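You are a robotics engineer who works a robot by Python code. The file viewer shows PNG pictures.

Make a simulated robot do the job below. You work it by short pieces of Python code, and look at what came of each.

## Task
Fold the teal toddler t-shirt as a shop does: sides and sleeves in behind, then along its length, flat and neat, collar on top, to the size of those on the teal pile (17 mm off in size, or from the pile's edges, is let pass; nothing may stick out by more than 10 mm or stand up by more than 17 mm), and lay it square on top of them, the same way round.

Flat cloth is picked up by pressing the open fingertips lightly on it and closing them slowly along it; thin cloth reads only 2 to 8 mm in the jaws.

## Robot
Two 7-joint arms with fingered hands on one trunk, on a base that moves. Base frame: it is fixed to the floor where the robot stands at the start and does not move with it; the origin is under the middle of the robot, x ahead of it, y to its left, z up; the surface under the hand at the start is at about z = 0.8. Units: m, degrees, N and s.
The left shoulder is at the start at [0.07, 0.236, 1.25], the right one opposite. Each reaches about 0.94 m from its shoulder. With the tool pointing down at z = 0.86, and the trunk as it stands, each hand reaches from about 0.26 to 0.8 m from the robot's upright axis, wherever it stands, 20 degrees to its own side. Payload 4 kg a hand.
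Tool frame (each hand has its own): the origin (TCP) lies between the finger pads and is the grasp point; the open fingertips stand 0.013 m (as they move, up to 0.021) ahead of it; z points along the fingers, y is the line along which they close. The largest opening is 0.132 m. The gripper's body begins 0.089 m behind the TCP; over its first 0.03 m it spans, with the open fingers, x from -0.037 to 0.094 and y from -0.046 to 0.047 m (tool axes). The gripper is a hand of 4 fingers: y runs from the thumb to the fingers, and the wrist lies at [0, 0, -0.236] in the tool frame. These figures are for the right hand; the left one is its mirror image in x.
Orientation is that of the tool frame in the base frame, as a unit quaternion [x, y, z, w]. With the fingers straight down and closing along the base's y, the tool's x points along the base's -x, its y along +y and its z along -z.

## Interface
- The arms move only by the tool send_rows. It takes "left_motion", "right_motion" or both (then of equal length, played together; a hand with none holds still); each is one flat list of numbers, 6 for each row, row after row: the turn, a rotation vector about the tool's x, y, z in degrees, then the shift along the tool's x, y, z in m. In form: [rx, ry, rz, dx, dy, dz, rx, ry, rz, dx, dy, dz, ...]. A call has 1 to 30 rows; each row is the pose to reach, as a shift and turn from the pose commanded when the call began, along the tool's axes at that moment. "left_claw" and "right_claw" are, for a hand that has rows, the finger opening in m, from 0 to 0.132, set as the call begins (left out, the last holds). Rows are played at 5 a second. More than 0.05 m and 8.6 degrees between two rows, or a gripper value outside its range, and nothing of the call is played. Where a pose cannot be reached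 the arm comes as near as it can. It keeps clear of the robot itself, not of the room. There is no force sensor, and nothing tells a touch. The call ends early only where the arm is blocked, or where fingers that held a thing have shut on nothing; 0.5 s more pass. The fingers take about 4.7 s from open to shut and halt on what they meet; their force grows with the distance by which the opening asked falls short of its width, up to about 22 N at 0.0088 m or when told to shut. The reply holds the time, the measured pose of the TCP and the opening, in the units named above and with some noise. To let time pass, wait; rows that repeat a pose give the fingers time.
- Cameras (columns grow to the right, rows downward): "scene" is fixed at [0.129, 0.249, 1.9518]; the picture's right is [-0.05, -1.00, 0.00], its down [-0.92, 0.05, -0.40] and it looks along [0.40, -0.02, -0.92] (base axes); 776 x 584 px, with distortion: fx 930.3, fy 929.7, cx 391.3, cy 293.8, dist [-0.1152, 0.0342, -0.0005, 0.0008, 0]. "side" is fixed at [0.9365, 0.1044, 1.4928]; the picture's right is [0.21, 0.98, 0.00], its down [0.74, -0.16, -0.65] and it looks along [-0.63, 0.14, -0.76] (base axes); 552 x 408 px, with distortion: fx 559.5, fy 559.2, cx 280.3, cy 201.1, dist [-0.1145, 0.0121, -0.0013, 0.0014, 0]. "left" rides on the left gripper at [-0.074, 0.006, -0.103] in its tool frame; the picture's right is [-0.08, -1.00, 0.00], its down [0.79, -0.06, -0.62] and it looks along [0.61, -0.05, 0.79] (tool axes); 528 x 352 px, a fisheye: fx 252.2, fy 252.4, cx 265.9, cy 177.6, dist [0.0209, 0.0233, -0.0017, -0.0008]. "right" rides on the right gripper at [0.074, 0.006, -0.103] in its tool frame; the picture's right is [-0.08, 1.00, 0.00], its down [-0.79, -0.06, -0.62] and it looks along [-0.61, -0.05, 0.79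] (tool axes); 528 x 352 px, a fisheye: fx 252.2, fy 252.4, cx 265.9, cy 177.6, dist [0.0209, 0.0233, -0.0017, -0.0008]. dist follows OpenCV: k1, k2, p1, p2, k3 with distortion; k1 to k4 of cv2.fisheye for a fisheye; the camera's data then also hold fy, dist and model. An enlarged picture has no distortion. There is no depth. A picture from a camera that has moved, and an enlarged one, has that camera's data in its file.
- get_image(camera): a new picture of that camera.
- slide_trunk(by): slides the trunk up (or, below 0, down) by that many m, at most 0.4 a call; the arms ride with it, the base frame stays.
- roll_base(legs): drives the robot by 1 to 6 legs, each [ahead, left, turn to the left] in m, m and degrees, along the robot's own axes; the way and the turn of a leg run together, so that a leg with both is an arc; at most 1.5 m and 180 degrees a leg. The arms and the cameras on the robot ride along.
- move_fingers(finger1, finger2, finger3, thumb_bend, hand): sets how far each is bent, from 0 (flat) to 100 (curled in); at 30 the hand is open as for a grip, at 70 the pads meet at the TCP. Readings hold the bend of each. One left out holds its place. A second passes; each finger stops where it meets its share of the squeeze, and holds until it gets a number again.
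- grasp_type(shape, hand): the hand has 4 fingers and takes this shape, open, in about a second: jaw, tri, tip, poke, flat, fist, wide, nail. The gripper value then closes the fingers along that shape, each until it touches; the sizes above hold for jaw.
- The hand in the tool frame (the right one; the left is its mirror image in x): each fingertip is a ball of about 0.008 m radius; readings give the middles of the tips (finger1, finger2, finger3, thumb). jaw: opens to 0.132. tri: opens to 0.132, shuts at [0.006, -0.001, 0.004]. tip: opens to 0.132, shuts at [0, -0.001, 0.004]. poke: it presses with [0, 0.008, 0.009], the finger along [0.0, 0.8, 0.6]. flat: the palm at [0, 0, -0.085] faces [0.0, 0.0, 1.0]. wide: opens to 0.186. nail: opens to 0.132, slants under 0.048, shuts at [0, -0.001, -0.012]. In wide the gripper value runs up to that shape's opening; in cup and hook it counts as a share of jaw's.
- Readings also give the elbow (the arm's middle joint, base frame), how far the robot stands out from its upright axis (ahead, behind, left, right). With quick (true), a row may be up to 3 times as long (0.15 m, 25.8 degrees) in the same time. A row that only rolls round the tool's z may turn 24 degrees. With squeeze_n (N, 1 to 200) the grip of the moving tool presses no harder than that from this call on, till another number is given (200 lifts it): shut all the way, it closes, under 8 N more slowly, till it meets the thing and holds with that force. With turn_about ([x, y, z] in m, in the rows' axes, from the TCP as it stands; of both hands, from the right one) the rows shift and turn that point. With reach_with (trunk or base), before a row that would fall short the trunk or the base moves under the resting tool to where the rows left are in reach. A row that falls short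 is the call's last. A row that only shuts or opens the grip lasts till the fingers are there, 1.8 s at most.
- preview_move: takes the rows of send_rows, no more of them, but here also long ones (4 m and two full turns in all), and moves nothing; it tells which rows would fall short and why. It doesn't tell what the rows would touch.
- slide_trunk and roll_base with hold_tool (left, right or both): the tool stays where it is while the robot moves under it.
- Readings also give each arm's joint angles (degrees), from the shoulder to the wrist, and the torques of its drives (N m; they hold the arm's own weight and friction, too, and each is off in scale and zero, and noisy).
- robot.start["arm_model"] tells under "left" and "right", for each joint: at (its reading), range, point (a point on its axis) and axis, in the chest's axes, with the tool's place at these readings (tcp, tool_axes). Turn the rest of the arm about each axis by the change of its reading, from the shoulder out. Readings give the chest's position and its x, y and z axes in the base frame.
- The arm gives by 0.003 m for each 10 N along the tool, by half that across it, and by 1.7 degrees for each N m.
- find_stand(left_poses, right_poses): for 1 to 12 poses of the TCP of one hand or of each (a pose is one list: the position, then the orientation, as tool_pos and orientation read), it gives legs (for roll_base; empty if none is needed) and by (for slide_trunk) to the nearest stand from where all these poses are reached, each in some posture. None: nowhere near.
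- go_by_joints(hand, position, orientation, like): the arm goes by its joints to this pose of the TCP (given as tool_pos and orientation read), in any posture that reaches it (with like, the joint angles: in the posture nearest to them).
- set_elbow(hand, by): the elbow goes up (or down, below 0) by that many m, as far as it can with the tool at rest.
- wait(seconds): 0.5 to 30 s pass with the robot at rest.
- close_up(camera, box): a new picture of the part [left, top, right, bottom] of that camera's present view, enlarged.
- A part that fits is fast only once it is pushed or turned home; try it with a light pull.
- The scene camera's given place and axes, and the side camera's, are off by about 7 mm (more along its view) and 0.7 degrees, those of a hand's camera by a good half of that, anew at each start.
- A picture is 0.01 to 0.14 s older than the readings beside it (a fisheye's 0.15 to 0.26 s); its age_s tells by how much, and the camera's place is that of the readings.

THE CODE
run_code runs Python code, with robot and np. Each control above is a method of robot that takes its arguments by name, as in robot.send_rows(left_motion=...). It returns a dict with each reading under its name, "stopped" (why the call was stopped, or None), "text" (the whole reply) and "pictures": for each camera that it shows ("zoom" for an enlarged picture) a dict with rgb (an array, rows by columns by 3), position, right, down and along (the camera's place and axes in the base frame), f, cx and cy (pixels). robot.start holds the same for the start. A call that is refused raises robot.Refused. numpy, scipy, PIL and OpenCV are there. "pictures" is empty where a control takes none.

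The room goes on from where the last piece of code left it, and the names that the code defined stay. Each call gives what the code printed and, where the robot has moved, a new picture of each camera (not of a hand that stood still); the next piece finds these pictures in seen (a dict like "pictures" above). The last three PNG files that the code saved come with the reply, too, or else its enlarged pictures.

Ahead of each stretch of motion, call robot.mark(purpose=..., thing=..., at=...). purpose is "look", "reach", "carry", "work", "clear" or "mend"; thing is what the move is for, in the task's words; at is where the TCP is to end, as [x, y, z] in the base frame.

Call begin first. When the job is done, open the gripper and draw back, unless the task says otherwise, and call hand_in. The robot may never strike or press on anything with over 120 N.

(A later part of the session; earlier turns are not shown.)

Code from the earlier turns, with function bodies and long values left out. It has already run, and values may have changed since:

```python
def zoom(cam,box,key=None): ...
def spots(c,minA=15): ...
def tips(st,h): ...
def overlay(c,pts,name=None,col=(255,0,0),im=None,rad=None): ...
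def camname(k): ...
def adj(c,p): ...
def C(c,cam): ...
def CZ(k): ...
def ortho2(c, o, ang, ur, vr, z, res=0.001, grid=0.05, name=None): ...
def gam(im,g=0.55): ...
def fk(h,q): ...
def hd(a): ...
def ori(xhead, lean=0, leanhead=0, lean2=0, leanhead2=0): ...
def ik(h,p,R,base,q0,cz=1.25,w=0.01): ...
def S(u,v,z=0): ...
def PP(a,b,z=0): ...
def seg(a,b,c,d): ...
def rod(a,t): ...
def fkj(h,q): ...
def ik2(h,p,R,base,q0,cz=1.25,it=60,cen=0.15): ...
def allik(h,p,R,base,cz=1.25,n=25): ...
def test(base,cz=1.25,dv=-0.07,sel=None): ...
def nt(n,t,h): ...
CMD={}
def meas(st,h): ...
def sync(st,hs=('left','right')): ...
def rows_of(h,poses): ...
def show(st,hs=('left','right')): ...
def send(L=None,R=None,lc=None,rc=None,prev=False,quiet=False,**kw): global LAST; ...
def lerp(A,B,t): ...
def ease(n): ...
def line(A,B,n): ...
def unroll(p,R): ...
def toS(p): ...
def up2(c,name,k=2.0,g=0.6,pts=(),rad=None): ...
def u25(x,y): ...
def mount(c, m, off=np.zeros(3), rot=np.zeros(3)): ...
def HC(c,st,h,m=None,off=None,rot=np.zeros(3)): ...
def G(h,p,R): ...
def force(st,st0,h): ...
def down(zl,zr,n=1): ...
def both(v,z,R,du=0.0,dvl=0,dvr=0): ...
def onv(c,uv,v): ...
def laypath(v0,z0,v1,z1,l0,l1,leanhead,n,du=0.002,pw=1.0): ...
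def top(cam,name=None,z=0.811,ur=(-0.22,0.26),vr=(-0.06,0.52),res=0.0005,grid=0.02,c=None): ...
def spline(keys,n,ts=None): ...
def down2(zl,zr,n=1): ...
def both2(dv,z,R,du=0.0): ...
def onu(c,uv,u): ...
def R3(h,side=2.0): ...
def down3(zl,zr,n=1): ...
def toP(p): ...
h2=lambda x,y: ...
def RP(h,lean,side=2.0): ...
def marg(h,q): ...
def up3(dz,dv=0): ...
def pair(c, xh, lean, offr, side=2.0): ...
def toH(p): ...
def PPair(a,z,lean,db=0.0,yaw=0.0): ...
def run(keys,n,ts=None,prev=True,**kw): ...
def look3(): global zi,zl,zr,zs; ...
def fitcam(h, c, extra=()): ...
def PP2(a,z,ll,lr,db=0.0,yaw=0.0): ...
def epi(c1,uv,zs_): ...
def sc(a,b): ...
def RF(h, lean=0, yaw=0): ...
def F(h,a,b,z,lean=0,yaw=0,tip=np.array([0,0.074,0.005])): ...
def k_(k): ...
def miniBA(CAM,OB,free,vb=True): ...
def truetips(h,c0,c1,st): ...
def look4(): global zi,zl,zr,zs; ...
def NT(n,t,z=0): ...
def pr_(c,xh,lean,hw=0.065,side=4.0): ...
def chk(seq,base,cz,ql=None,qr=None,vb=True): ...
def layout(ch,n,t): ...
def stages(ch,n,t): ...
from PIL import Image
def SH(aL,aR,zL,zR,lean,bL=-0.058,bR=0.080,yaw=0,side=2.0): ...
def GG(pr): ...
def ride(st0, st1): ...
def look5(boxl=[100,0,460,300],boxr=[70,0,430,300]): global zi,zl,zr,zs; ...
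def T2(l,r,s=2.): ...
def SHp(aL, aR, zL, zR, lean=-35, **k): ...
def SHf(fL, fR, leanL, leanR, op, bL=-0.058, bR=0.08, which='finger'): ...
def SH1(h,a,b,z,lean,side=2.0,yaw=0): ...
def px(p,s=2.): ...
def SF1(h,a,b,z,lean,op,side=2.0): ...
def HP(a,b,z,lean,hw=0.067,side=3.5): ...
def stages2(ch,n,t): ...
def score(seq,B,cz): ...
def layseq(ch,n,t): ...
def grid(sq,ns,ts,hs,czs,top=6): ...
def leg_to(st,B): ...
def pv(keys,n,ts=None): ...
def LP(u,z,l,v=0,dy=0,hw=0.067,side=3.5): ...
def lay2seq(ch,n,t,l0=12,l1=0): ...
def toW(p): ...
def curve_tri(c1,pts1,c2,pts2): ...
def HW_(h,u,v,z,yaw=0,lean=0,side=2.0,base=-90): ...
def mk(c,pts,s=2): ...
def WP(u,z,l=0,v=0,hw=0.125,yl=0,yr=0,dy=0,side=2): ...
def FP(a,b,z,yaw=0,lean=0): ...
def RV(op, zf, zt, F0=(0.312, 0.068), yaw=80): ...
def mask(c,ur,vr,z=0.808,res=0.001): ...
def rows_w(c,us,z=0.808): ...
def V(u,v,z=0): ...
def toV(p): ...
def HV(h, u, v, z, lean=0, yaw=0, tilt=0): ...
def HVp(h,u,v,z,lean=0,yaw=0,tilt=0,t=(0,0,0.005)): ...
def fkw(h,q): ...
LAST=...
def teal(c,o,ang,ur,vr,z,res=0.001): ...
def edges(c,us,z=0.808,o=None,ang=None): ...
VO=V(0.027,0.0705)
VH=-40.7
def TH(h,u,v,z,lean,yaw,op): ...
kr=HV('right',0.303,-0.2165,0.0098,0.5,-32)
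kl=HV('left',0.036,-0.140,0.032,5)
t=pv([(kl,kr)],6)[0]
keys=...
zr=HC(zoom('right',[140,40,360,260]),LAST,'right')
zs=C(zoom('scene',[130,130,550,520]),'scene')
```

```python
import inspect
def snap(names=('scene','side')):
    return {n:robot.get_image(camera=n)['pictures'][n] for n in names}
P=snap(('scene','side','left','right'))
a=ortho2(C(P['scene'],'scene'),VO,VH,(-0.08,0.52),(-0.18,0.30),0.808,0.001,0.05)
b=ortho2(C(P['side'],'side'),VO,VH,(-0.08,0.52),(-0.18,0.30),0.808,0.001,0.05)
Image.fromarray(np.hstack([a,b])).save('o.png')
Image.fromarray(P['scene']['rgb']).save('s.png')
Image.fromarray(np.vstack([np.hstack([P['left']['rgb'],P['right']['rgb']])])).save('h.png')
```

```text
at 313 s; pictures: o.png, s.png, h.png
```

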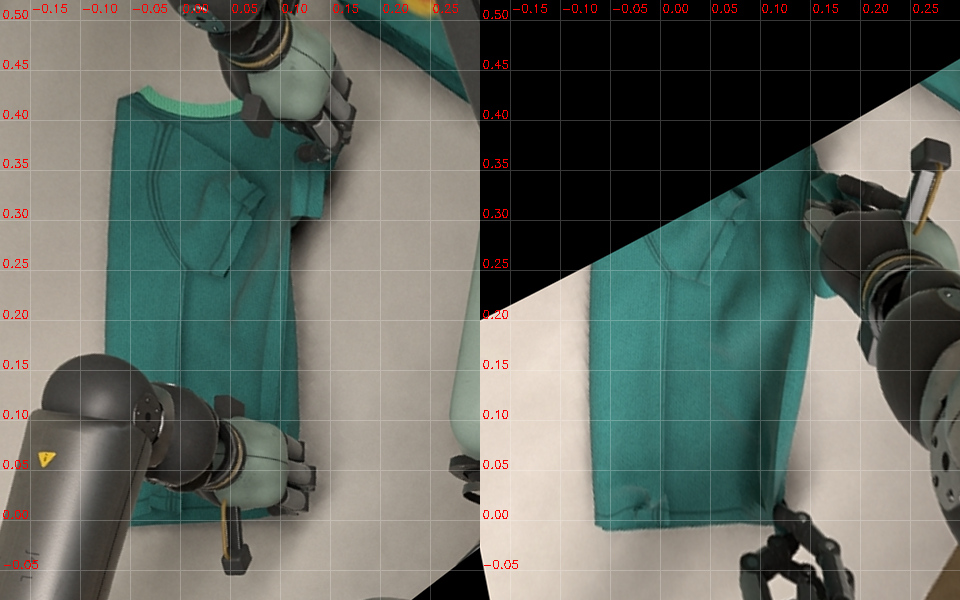

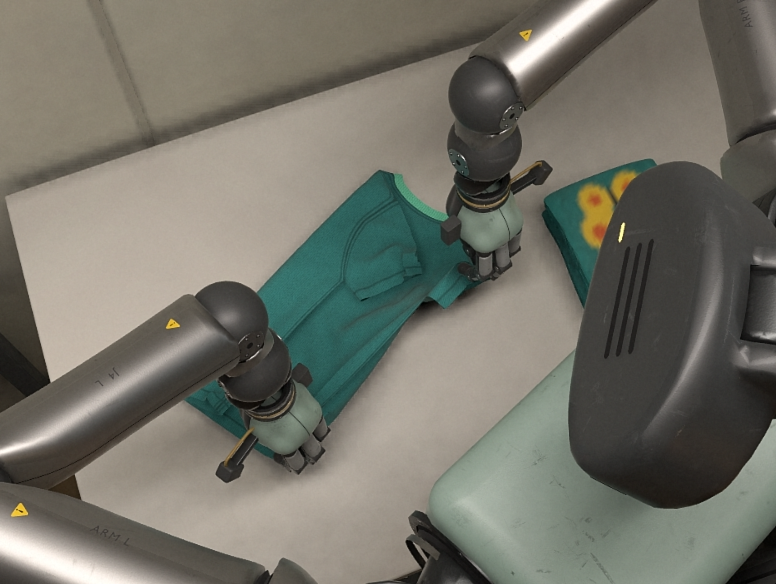

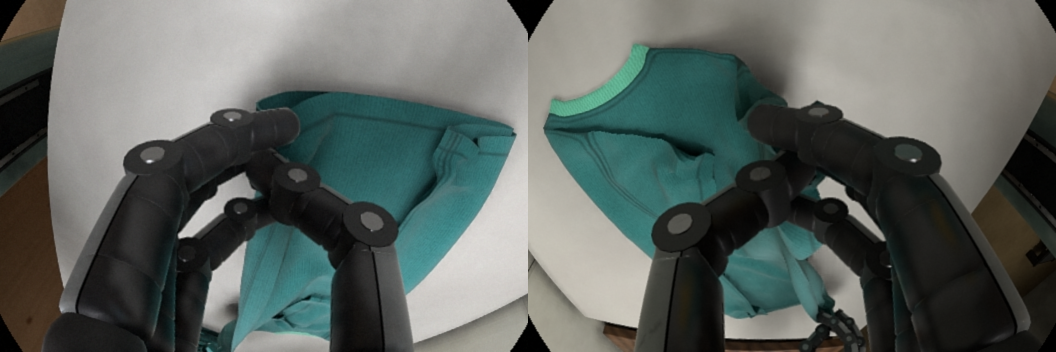

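```python
robot.mark(purpose='work',thing='teal t-shirt: near side and sleeve folded in behind',at=V(0.17,-0.01,0.04).tolist())
keys=[(HV('left',0.028,-0.092,0.060,12),HV('right',0.332,-0.105,0.118,12,-2)),
      (HV('left',0.028,-0.066,0.054,18),HV('right',0.322,-0.045,0.100,18,10)),
      (HV('left',0.028,-0.050,0.042,24),HV('right',0.316,-0.004,0.062,24,18))]
print(pv(keys,16))
st=run(keys,16)
P=snap(('scene','side','left','right'))
def look(P,ur=(-0.08,0.52),vr=(-0.18,0.30),z=0.808,res=0.001):
    a=ortho2(C(P['scene'],'scene'),VO,VH,ur,vr,z,res,0.05)
    b=ortho2(C(P['side'],'side'),VO,VH,ur,vr,z,res,0.05)
    Image.fromarray(np.hstack([a,b])).save('o.png')
look(P)
```

```text
['every row is in reach', 'left fingertips at the last pose, as now bent (base frame): [[0.458, 0.404, 0.844], [0.462, 0.373, 0.844], [0.495, 0.377, 0.842], [0.473, 0.386, 0.844]]']
t 317.1 stopped None
left [0.4715 0.3848 0.8468] err mm [0.7 0.  0. ] deg [-0.  -0.  -0.1] open 0.0 q [90.0, 29.5, -113.6, 98.3, -71.9, 19.8, -13.4] 
    tq [15.71, -0.16, 6.04, -0.07, -0.29, 0.58, -0.07] bend [77.0, 66.0, 78.0, 73.0] tipz [-0.0001  0.0081 -0.0003 -0.0006]
right [0.7251 0.2343 0.8694] err mm [ 0.5 -0.4 -0.8] deg [ 0.2 -0.2  0.1] open 0.0 q [98.4, 5.4, -129.5, 72.1, -75.7, 33.6, -57.0] 
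    tq [22.34, 1.88, 5.54, -1.56, -0.31, 0.21, -0.04] bend [78.0, 65.0, 78.0, 80.0] tipz [-0.0005  0.0098  0.0006 -0.0009]
at 317 s; pictures: scene, right, left, side, o.png
```

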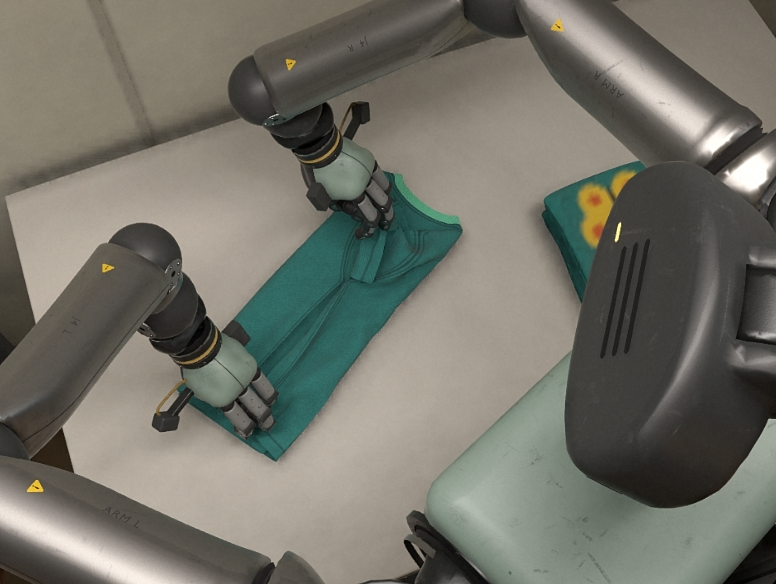

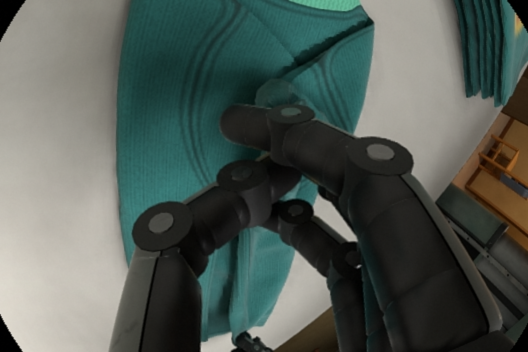

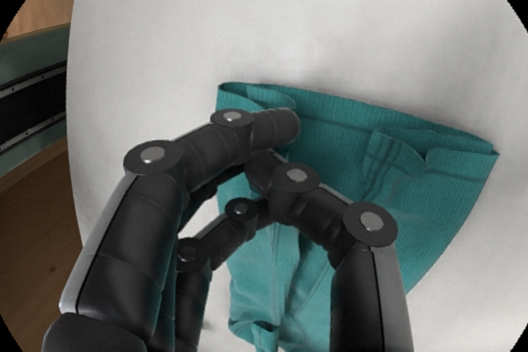

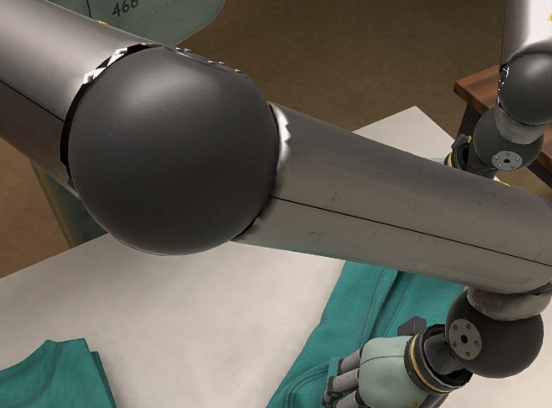

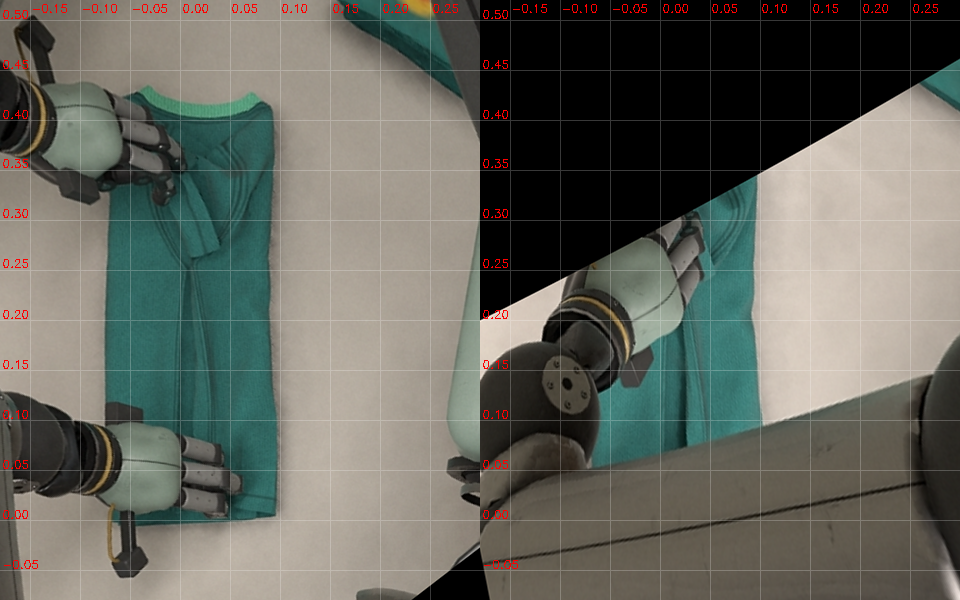

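```python
z=robot.close_up(camera='scene',box=[230,150,490,345])['pictures']['zoom']
Image.fromarray(z['rgb']).save('z1.png')
z2=robot.close_up(camera='scene',box=[150,270,410,465])['pictures']['zoom']
Image.fromarray(z2['rgb']).save('z2.png')
e=edges(C(P['scene'],'scene'),[0.01,0.12,0.15,0.18,0.21,0.24,0.27,0.30,0.33,0.36,0.39,0.41])
ortho2(C(z,'scene'),VO,VH,(0.18,0.47),(-0.12,0.16),0.81,0.0004,0.02,'o.png');
```

```text
u 0.01 far -0.0490 near -0.0945  mid -0.0718 w 0.0455
u 0.12 far 0.0735 near -0.0930  mid -0.0098 w 0.1665
u 0.15 far 0.0740 near -0.0905  mid -0.0083 w 0.1645
u 0.18 far 0.0745 near -0.0890  mid -0.0073 w 0.1635
u 0.21 far 0.0740 near -0.0875  mid -0.0068 w 0.1615
u 0.24 far 0.0730 near -0.0885  mid -0.0078 w 0.1615
u 0.27 far 0.0715 near -0.0875  mid -0.0080 w 0.1590
u 0.30 far 0.0705 near -0.0895  mid -0.0095 w 0.1600
u 0.33 far 0.0035 near -0.0910  mid -0.0438 w 0.0945
u 0.36 far -0.0060 near -0.0930  mid -0.0495 w 0.0870
u 0.39 far 0.0130 near -0.0920  mid -0.0395 w 0.1050
u 0.41 far 0.0290 near -0.0905  mid -0.0308 w 0.1195
at 317 s; pictures: z1.png, z2.png, o.png
```

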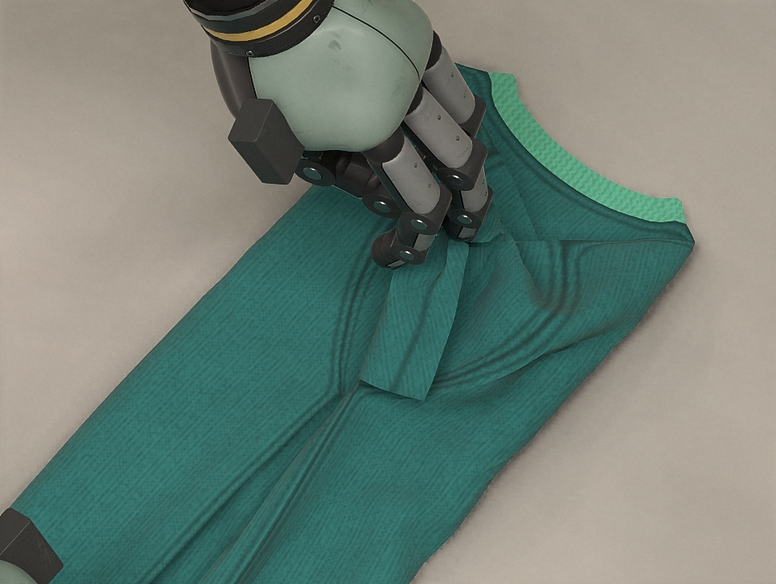

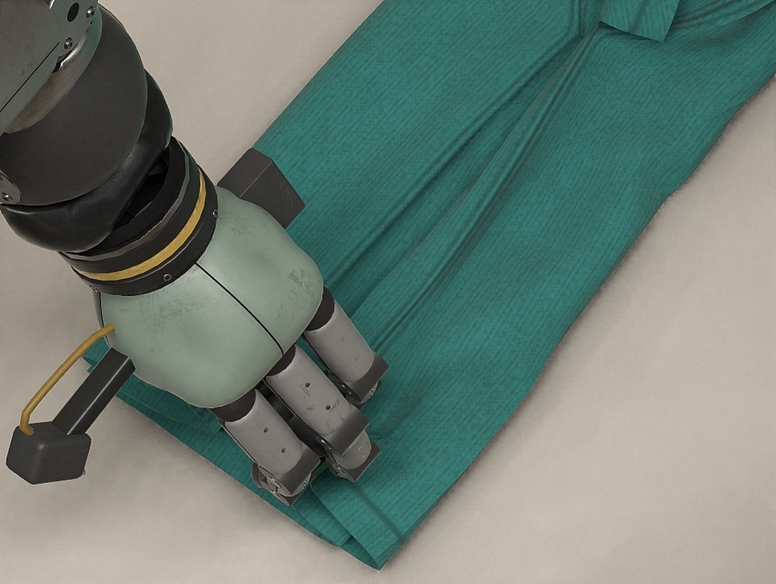

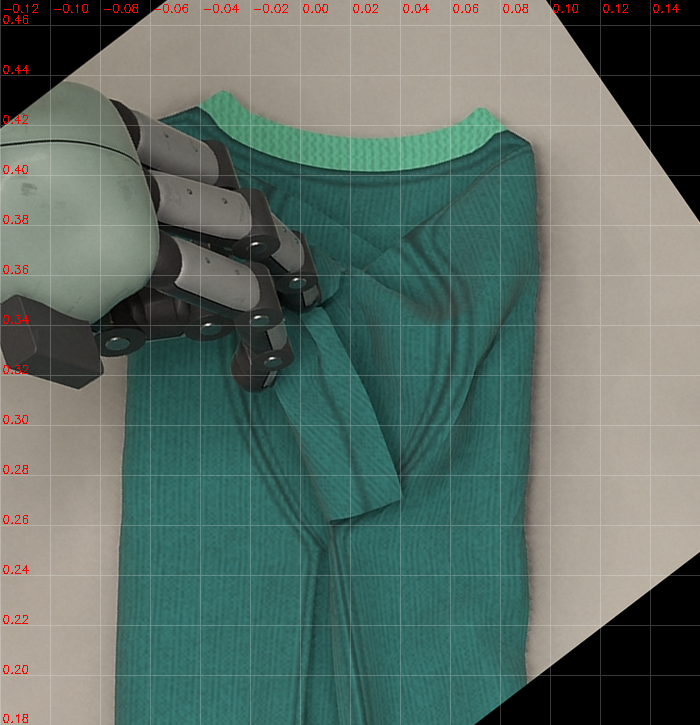

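```python
z=robot.close_up(camera='left',box=[200,230,380,350])['pictures']['zoom']
Image.fromarray(np.rot90(z['rgb'],2)).save('z1.png')
z=robot.close_up(camera='right',box=[110,0,410,200])['pictures']['zoom']
Image.fromarray(z['rgb']).save('z2.png')
z=robot.close_up(camera='side',box=[260,260,460,408])['pictures']['zoom']
Image.fromarray(z['rgb']).save('z3.png')
```

```text
at 317 s; pictures: z1.png, z2.png, z3.png
```

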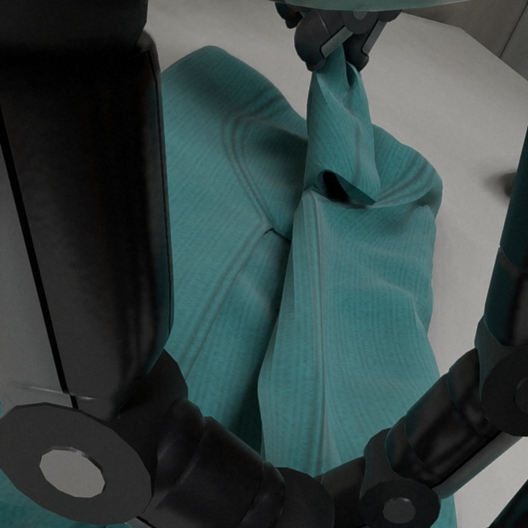

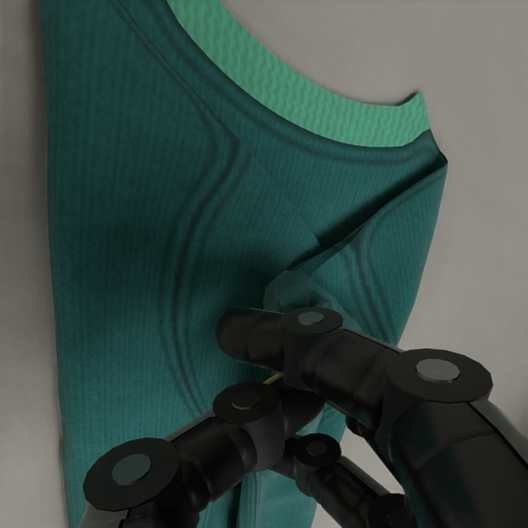

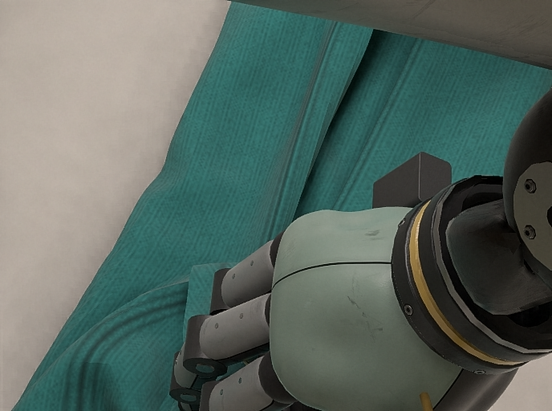

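```python
robot.mark(purpose='mend',thing='teal t-shirt: near fold laid again, wider',at=V(0.18,-0.11,0.085).tolist())
keys=[(HV('left',0.028,-0.072,0.056,16),HV('right',0.324,-0.050,0.104,16,10)),
      (HV('left',0.028,-0.094,0.063,8),HV('right',0.332,-0.090,0.134,6,2)),
      (HV('left',0.028,-0.106,0.056,6),HV('right',0.332,-0.118,0.114,4,0))]
st=run(keys,14)
P=snap(('scene','side'))
look(P)
e=edges(C(P['scene'],'scene'),[0.12,0.15,0.18,0.21,0.24,0.27,0.30,0.39,0.41])
```

```text
t 321.2 stopped None
left [0.435  0.3417 0.8605] err mm [ 0.7 -0.6 -0.3] deg [-0.   0.2 -0.1] open 0.0 q [92.6, 33.4, -113.1, 125.9, -70.0, -4.7, 9.5] 
    tq [12.85, 0.02, 5.61, 0.94, -0.03, 0.18, -0.06] bend [77.0, 66.0, 78.0, 73.0] tipz [-0.0001  0.0081 -0.0003 -0.0006]
right [0.6633 0.1381 0.9214] err mm [ 0.9  0.3 -0.8] deg [-0.1  0.1  0.1] open 0.0 q [107.2, 36.9, -117.9, 125.7, -69.1, 5.2, -13.9] 
    tq [16.0, -0.31, 7.33, 0.84, 0.12, 0.22, 0.04] bend [78.0, 64.0, 78.0, 84.0] tipz [-0.0005  0.0098 -0.0005  0.    ]
u 0.12 far -0.0520 near -0.1125  mid -0.0823 w 0.0605
u 0.15 far 0.0430 near -0.1095  mid -0.0333 w 0.1525
u 0.18 far 0.0745 near -0.1070  mid -0.0163 w 0.1815
u 0.21 far 0.0740 near -0.1045  mid -0.0153 w 0.1785
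u 0.24 far 0.0730 near -0.0955  mid -0.0113 w 0.1685
u 0.27 far 0.0715 near -0.0940  mid -0.0113 w 0.1655
u 0.30 far 0.0705 near -0.1210  mid -0.0253 w 0.1915
u 0.39 far 0.0645 near -0.0265  mid 0.0190 w 0.0910
u 0.41 far 0.0630 near -0.0180  mid 0.0225 w 0.0810
at 321 s; pictures: scene, right, left, side, o.png
```

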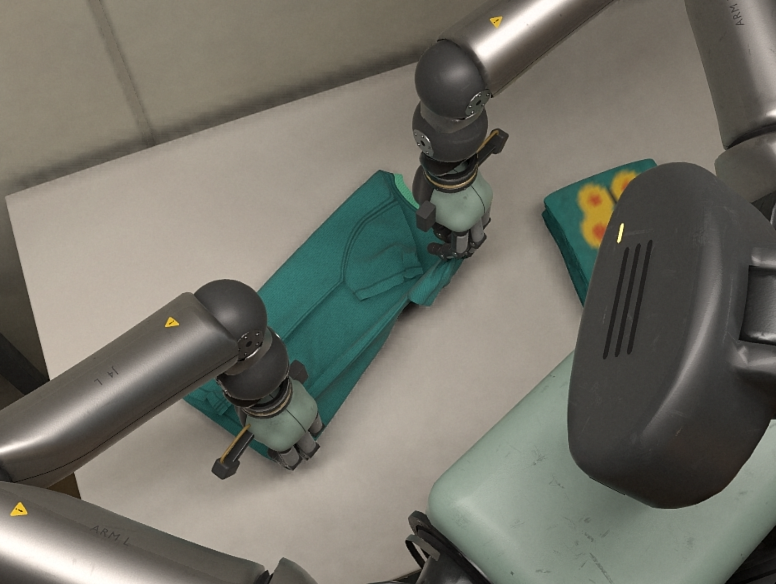

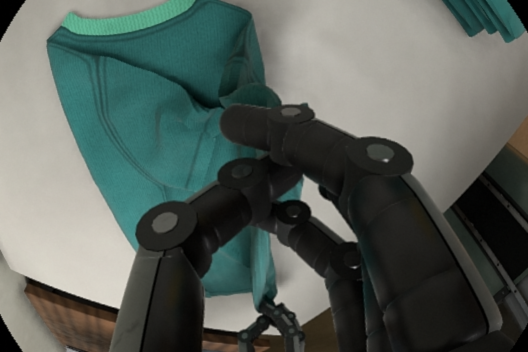

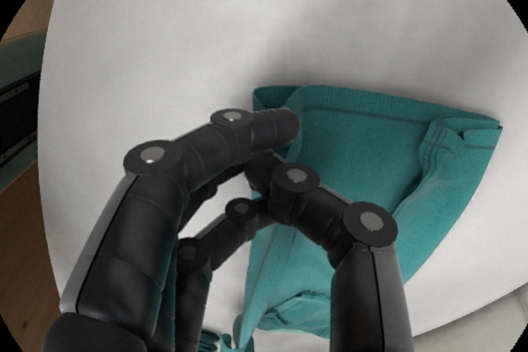

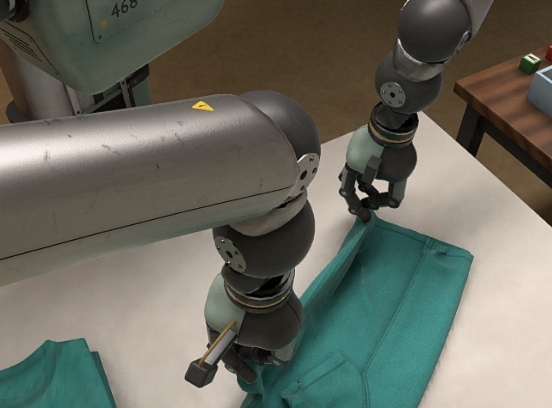

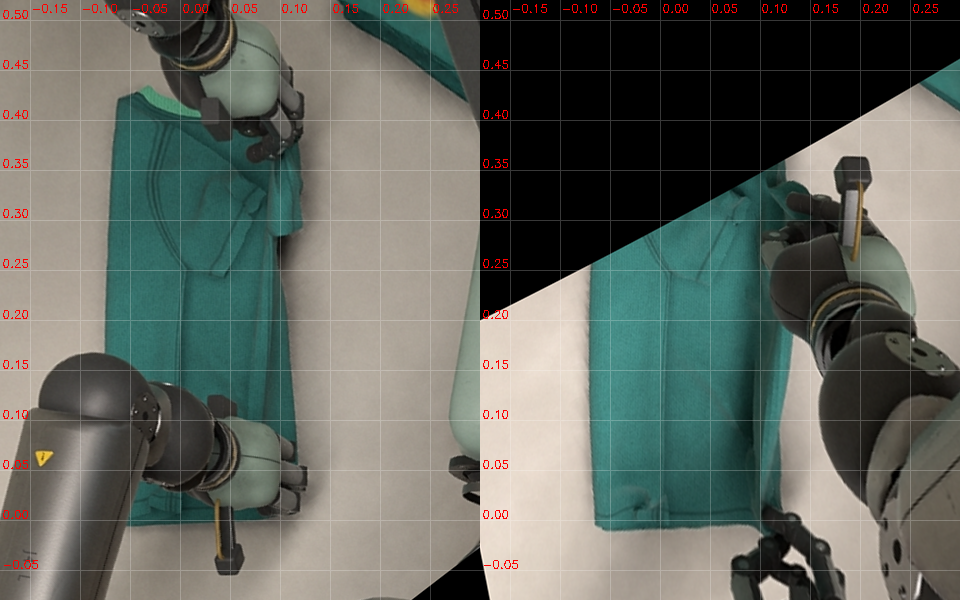

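```python
robot.mark(purpose='work',thing='teal t-shirt: near side and sleeve folded in behind',at=V(0.17,-0.035,0.035).tolist())
keys=[(HV('left',0.028,-0.088,0.054,12),HV('right',0.328,-0.088,0.096,12,4)),
      (HV('left',0.028,-0.070,0.046,20),HV('right',0.322,-0.052,0.070,20,12)),
      (HV('left',0.028,-0.054,0.033,26),HV('right',0.316,-0.018,0.044,28,18))]
st=run(keys,14)
P=snap(('scene','side'))
look(P)
e=edges(C(P['scene'],'scene'),[0.01,0.05,0.12,0.15,0.18,0.21,0.24,0.27,0.30,0.33,0.36,0.39,0.41])
z=robot.close_up(camera='scene',box=[230,150,490,345])['pictures']['zoom']
Image.fromarray(z['rgb']).save('z1.png')
z=robot.close_up(camera='left',box=[200,230,380,350])['pictures']['zoom']
Image.fromarray(np.rot90(z['rgb'],2)).save('z2.png')
```

```text
t 324.6 stopped None
left [0.4686 0.3813 0.8372] err mm [ 0.4 -0.4 -0.6] deg [ 0.1 -0.2  0. ] open 0.0 q [88.8, 28.8, -114.4, 96.3, -71.4, 21.2, -14.6] 
    tq [15.39, -0.56, 6.0, -0.05, -0.27, 0.49, -0.03] bend [77.0, 66.0, 78.0, 73.0] tipz [-0.0001  0.0081 -0.0003 -0.0006]
right [0.7165 0.2245 0.8515] err mm [ 1.   0.4 -0.7] deg [ 0.  -0.   0.2] open 0.0 q [96.3, 1.6, -133.9, 68.3, -75.3, 38.1, -58.4] 
    tq [21.49, 1.85, 5.24, -1.71, -0.32, 0.24, 0.04] bend [78.0, 64.0, 78.0, 88.0] tipz [-0.0005  0.0105 -0.0005  0.    ]
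u 0.01 far -0.0565 near -0.1010  mid -0.0788 w 0.0445
u 0.05 far -0.0560 near -0.1010  mid -0.0785 w 0.0450
u 0.12 far 0.0740 near -0.0980  mid -0.0120 w 0.1720
u 0.15 far 0.0745 near -0.0980  mid -0.0118 w 0.1725
u 0.18 far 0.0750 near -0.1005  mid -0.0128 w 0.1755
u 0.21 far 0.0745 near -0.1000  mid -0.0128 w 0.1745
u 0.24 far 0.0735 near -0.1010  mid -0.0138 w 0.1745
u 0.27 far 0.0720 near -0.1005  mid -0.0143 w 0.1725
u 0.30 far 0.0700 near -0.1020  mid -0.0160 w 0.1720
u 0.33 far -0.0120 near -0.1050  mid -0.0585 w 0.0930
u 0.36 far -0.0230 near -0.1095  mid -0.0663 w 0.0865
u 0.39 far 0.0080 near -0.1085  mid -0.0503 w 0.1165
u 0.41 far 0.0375 near -0.0965  mid -0.0295 w 0.1340
at 325 s; pictures: scene, right, left, side, o.png, z1.png, z2.png
```

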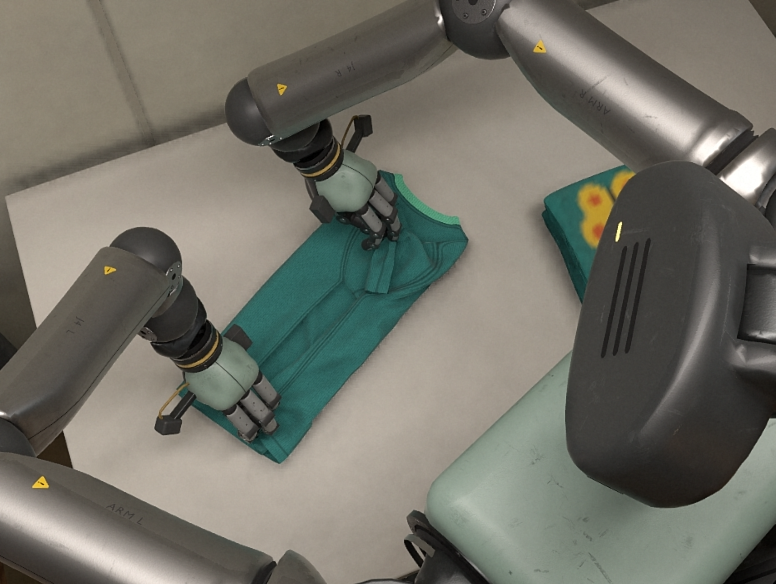

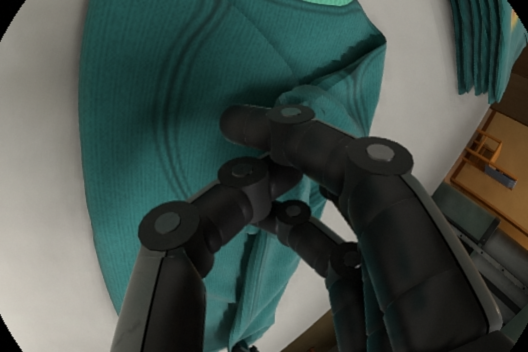

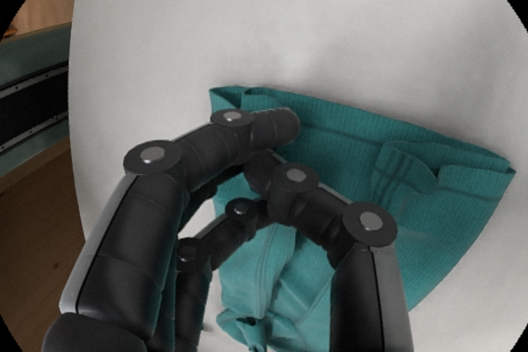

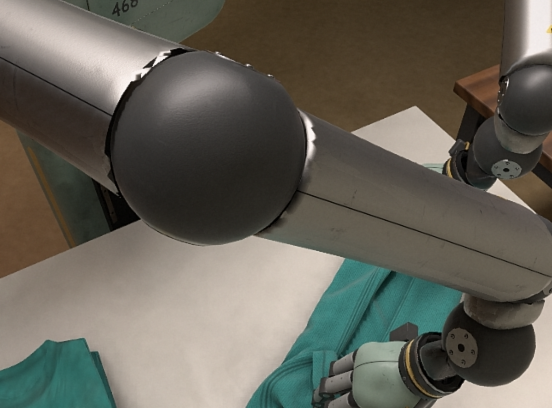

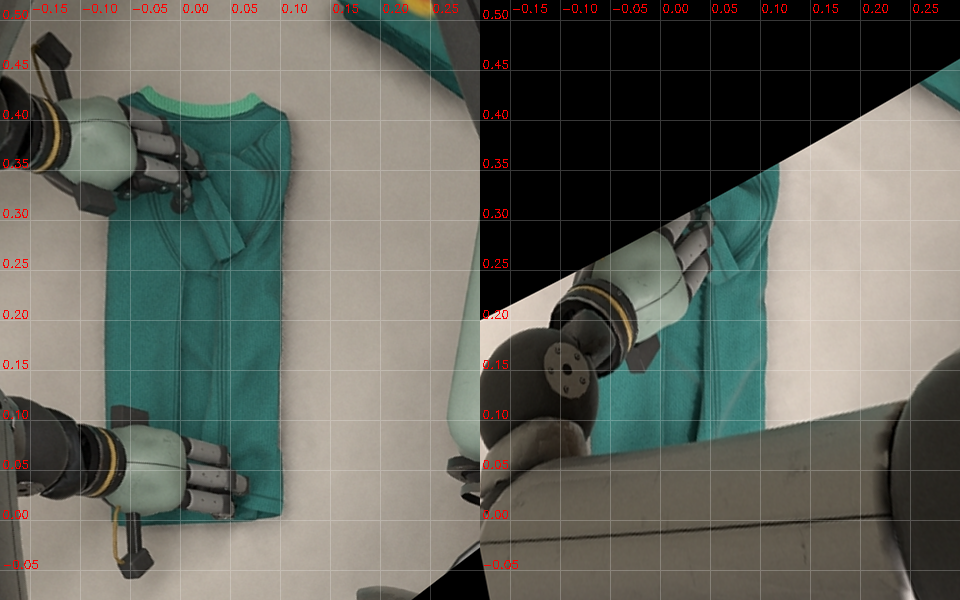

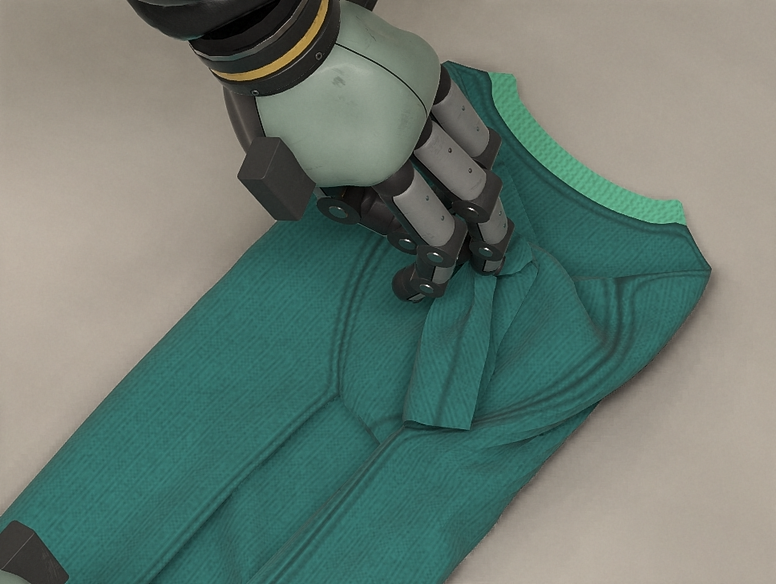

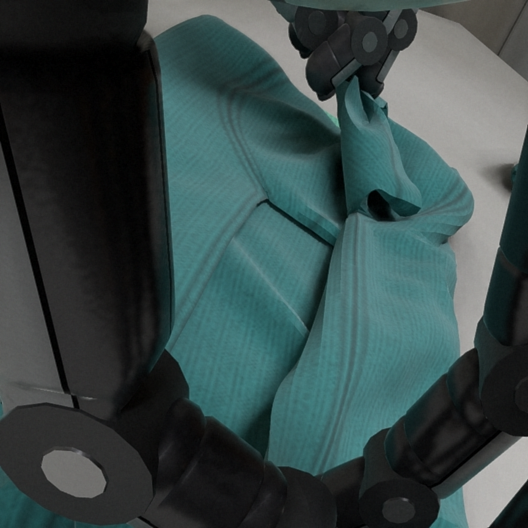

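```python
robot.mark(purpose='work',thing='teal t-shirt: near side and sleeve laid down',at=V(0.17,-0.02,0.03).tolist())
keys=[(HV('left',0.027,-0.041,0.025,26),HV('right',0.315,0.006,0.033,26,20))]
st=run(keys,6)
P=snap(('scene','side'))
look(P)
e=edges(C(P['scene'],'scene'),[0.01,0.05,0.12,0.15,0.18,0.21,0.24,0.27,0.30,0.33,0.36,0.39,0.41])
z=robot.close_up(camera='scene',box=[230,150,490,345])['pictures']['zoom']
Image.fromarray(z['rgb']).save('z1.png')
z=robot.close_up(camera='scene',box=[170,350,330,470])['pictures']['zoom']
Image.fromarray(z['rgb']).save('z2.png')
for h in ('left','right'): print(np.round([toV(p) for p in tips(st,h)],4))
```

```text
t 326.6 stopped None
left [0.4764 0.3926 0.8288] err mm [ 0.5  0.4 -1. ] deg [ 0.1 -0.2  0. ] open 0.0 q [88.2, 27.6, -115.2, 92.4, -71.3, 22.0, -17.3] 
    tq [16.18, -0.22, 5.94, -0.05, -0.39, 0.54, -0.05] bend [77.0, 66.0, 78.0, 74.0] tipz [-0.0001  0.0081 -0.0003 -0.0007]
right [0.7307 0.2437 0.8411] err mm [ 0.3  0.8 -0.1] deg [-0.1  0.1 -0.3] open 0.0 q [94.8, -1.3, -136.3, 62.1, -73.9, 39.3, -62.1] 
    tq [22.53, 1.85, 4.63, -2.4, -0.36, 0.26, 0.0] bend [78.0, 64.0, 78.0, 88.0] tipz [-0.0005  0.0105 -0.0005 -0.0004]
u 0.01 far -0.0440 near -0.0900  mid -0.0670 w 0.0460
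u 0.05 far -0.0400 near -0.0900  mid -0.0650 w 0.0500
u 0.12 far 0.0760 near -0.0895  mid -0.0068 w 0.1655
u 0.15 far 0.0765 near -0.0915  mid -0.0075 w 0.1680
u 0.18 far 0.0765 near -0.0935  mid -0.0085 w 0.1700
u 0.21 far 0.0755 near -0.0940  mid -0.0093 w 0.1695
u 0.24 far 0.0745 near -0.0950  mid -0.0103 w 0.1695
u 0.27 far 0.0730 near -0.0945  mid -0.0108 w 0.1675
u 0.30 far 0.0200 near -0.0960  mid -0.0380 w 0.1160
u 0.33 far 0.0080 near -0.0975  mid -0.0448 w 0.1055
u 0.36 far -0.0005 near -0.0960  mid -0.0483 w 0.0955
u 0.39 far 0.0315 near -0.0990  mid -0.0338 w 0.1305
u 0.41 far 0.0620 near -0.0940  mid -0.0160 w 0.1560
[[ 0.0034 -0.0365  0.0223]
 [ 0.0263 -0.0575  0.0234]
 [ 0.0489 -0.0323  0.0205]
 [ 0.0268 -0.0415  0.0254]]
[[ 0.3347  0.0289  0.0325]
 [ 0.3222 -0.0059  0.0343]
 [ 0.2914  0.0128  0.0328]
 [ 0.3175  0.0081  0.0392]]
at 327 s; pictures: scene, right, left, side, o.png, z1.png, z2.png
```

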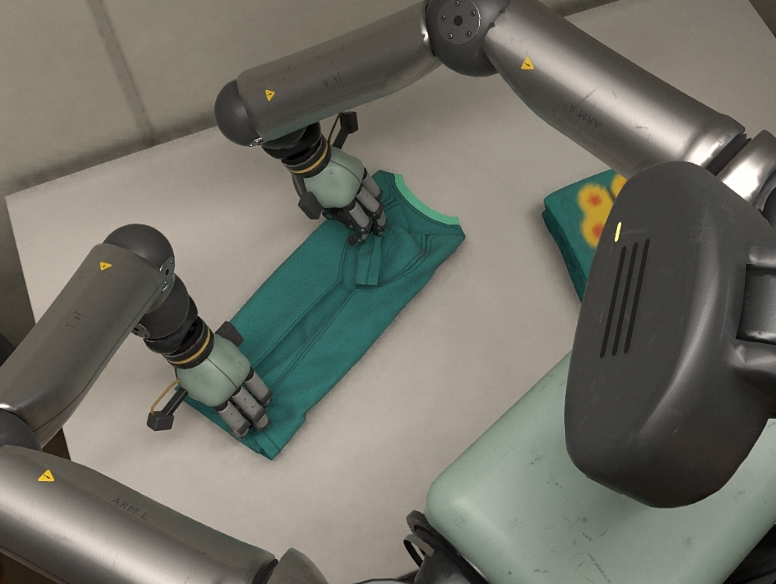

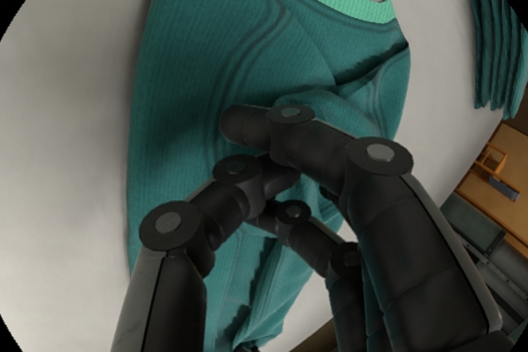

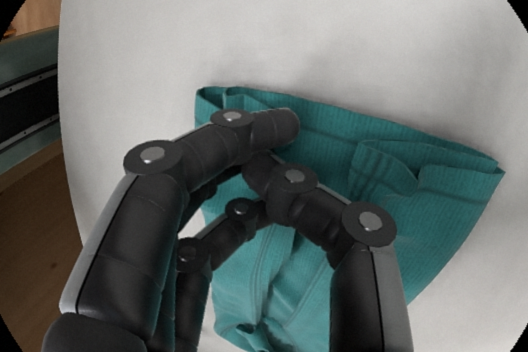

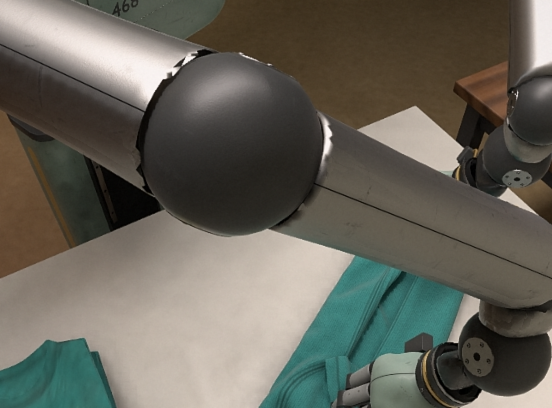

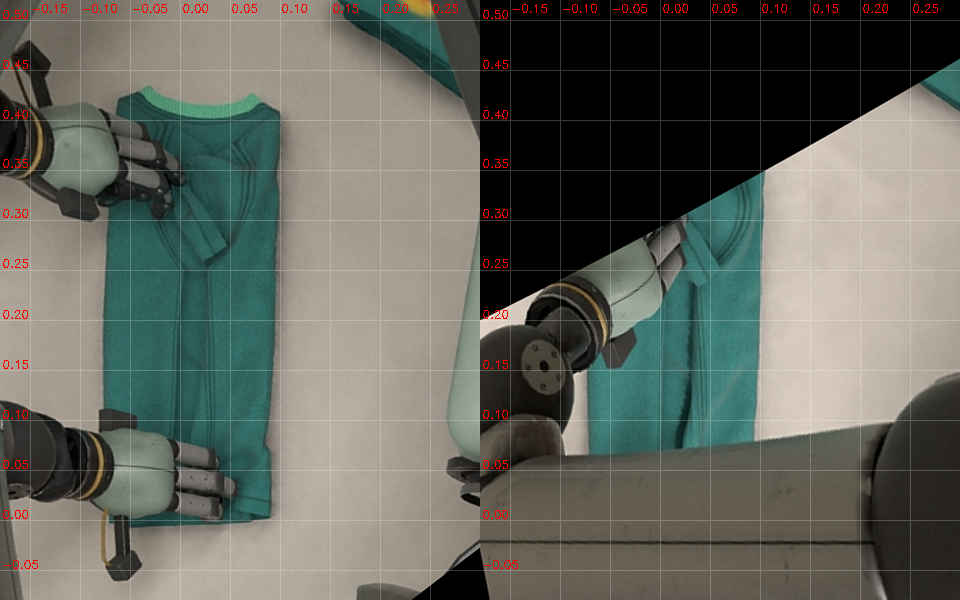

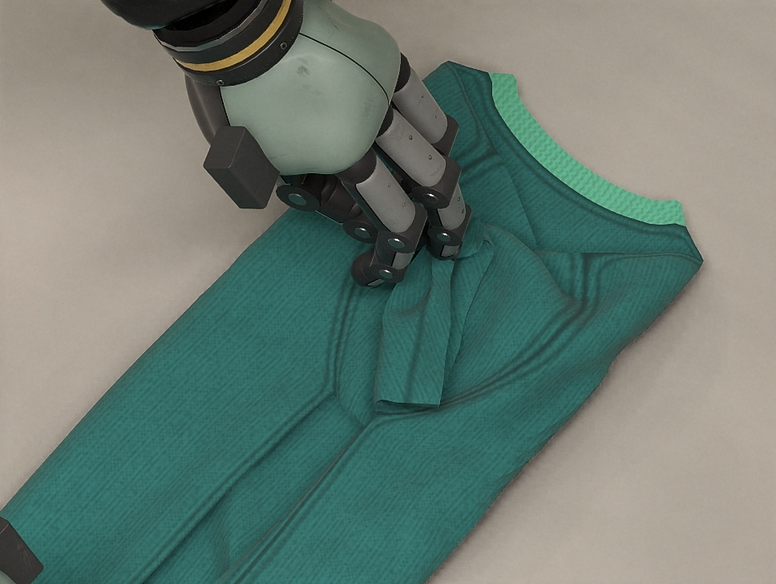

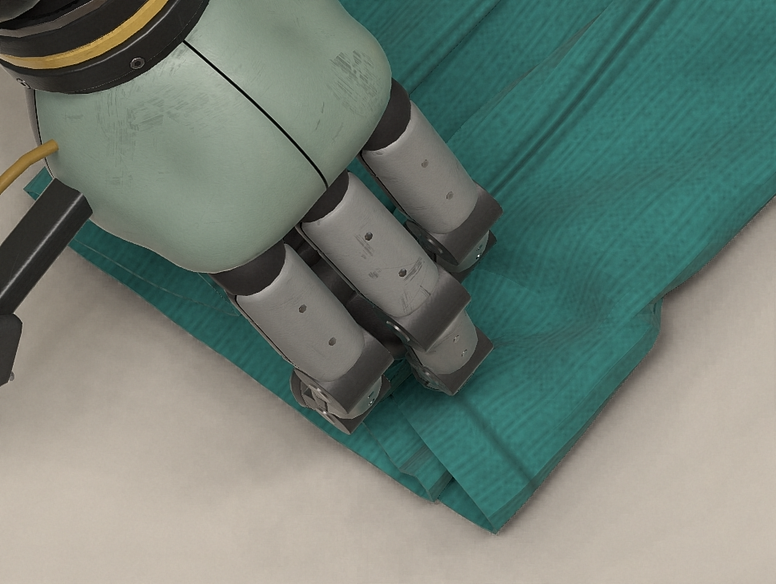

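```python
robot.mark(purpose='clear',thing='teal t-shirt: let go of the near side',at=V(0.17,-0.02,0.07).tolist())
def FH(h,u,v,z,lean,yaw,op): return HVp(h,u,v,z,lean,yaw,t=(0,op/2+0.008,0.005))
keys=[(FH('left',0.027,-0.064,0.024,10,0,0.034),FH('right',0.322,-0.008,0.034,12,20,0.034))]
print([np.round(toV(k[0]),4) for k in keys[0]])
st=run(keys,7,lc=0.034,rc=0.034)
P=snap(('scene','side','left','right'))
z=robot.close_up(camera='scene',box=[230,150,490,345])['pictures']['zoom']
Image.fromarray(z['rgb']).save('z1.png')
z=robot.close_up(camera='left',box=[200,230,380,350])['pictures']['zoom']
Image.fromarray(np.rot90(z['rgb'],2)).save('z2.png')
for h in ('left','right'): print(np.round([toV(p) for p in tips(st,h)],4))
```

```text
[array([ 0.026 , -0.04  ,  0.0254]), array([0.3146, 0.0202, 0.0379])]
t 328.8 stopped None
left [0.4784 0.3939 0.8296] err mm [ 0.9 -0.2  0.2] deg [-0.3 -0.1 -0.1] open 0.0335 q [91.1, 31.9, -115.8, 108.1, -66.4, 3.2, -6.2] 
    tq [14.36, -0.2, 6.19, 0.12, 0.08, 0.4, -0.11] bend [60.0, 59.0, 60.0, 60.0] tipz [0.0047 0.0063 0.0053 0.0043]
right [0.7361 0.2508 0.8415] err mm [ 0.5 -0.8 -0.4] deg [-0.2  0.1 -0. ] open 0.0338 q [98.4, 11.9, -128.0, 81.5, -64.6, 20.8, -51.3] 
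    tq [21.27, 0.92, 6.31, -1.47, 0.0, 0.3, -0.05] bend [60.0, 60.0, 60.0, 60.0] tipz [0.0053 0.005  0.0045 0.0044]
[[ 0.0043 -0.0648  0.0253]
 [ 0.0266 -0.0648  0.0237]
 [ 0.0498 -0.0652  0.0249]
 [ 0.0258 -0.0139  0.0166]]
[[ 0.3458  0.0046  0.0375]
 [ 0.3246 -0.0041  0.038 ]
 [ 0.3028 -0.0121  0.0385]
 [ 0.3075  0.0436  0.0276]]
at 329 s; pictures: scene, right, left, side, z1.png, z2.png
```

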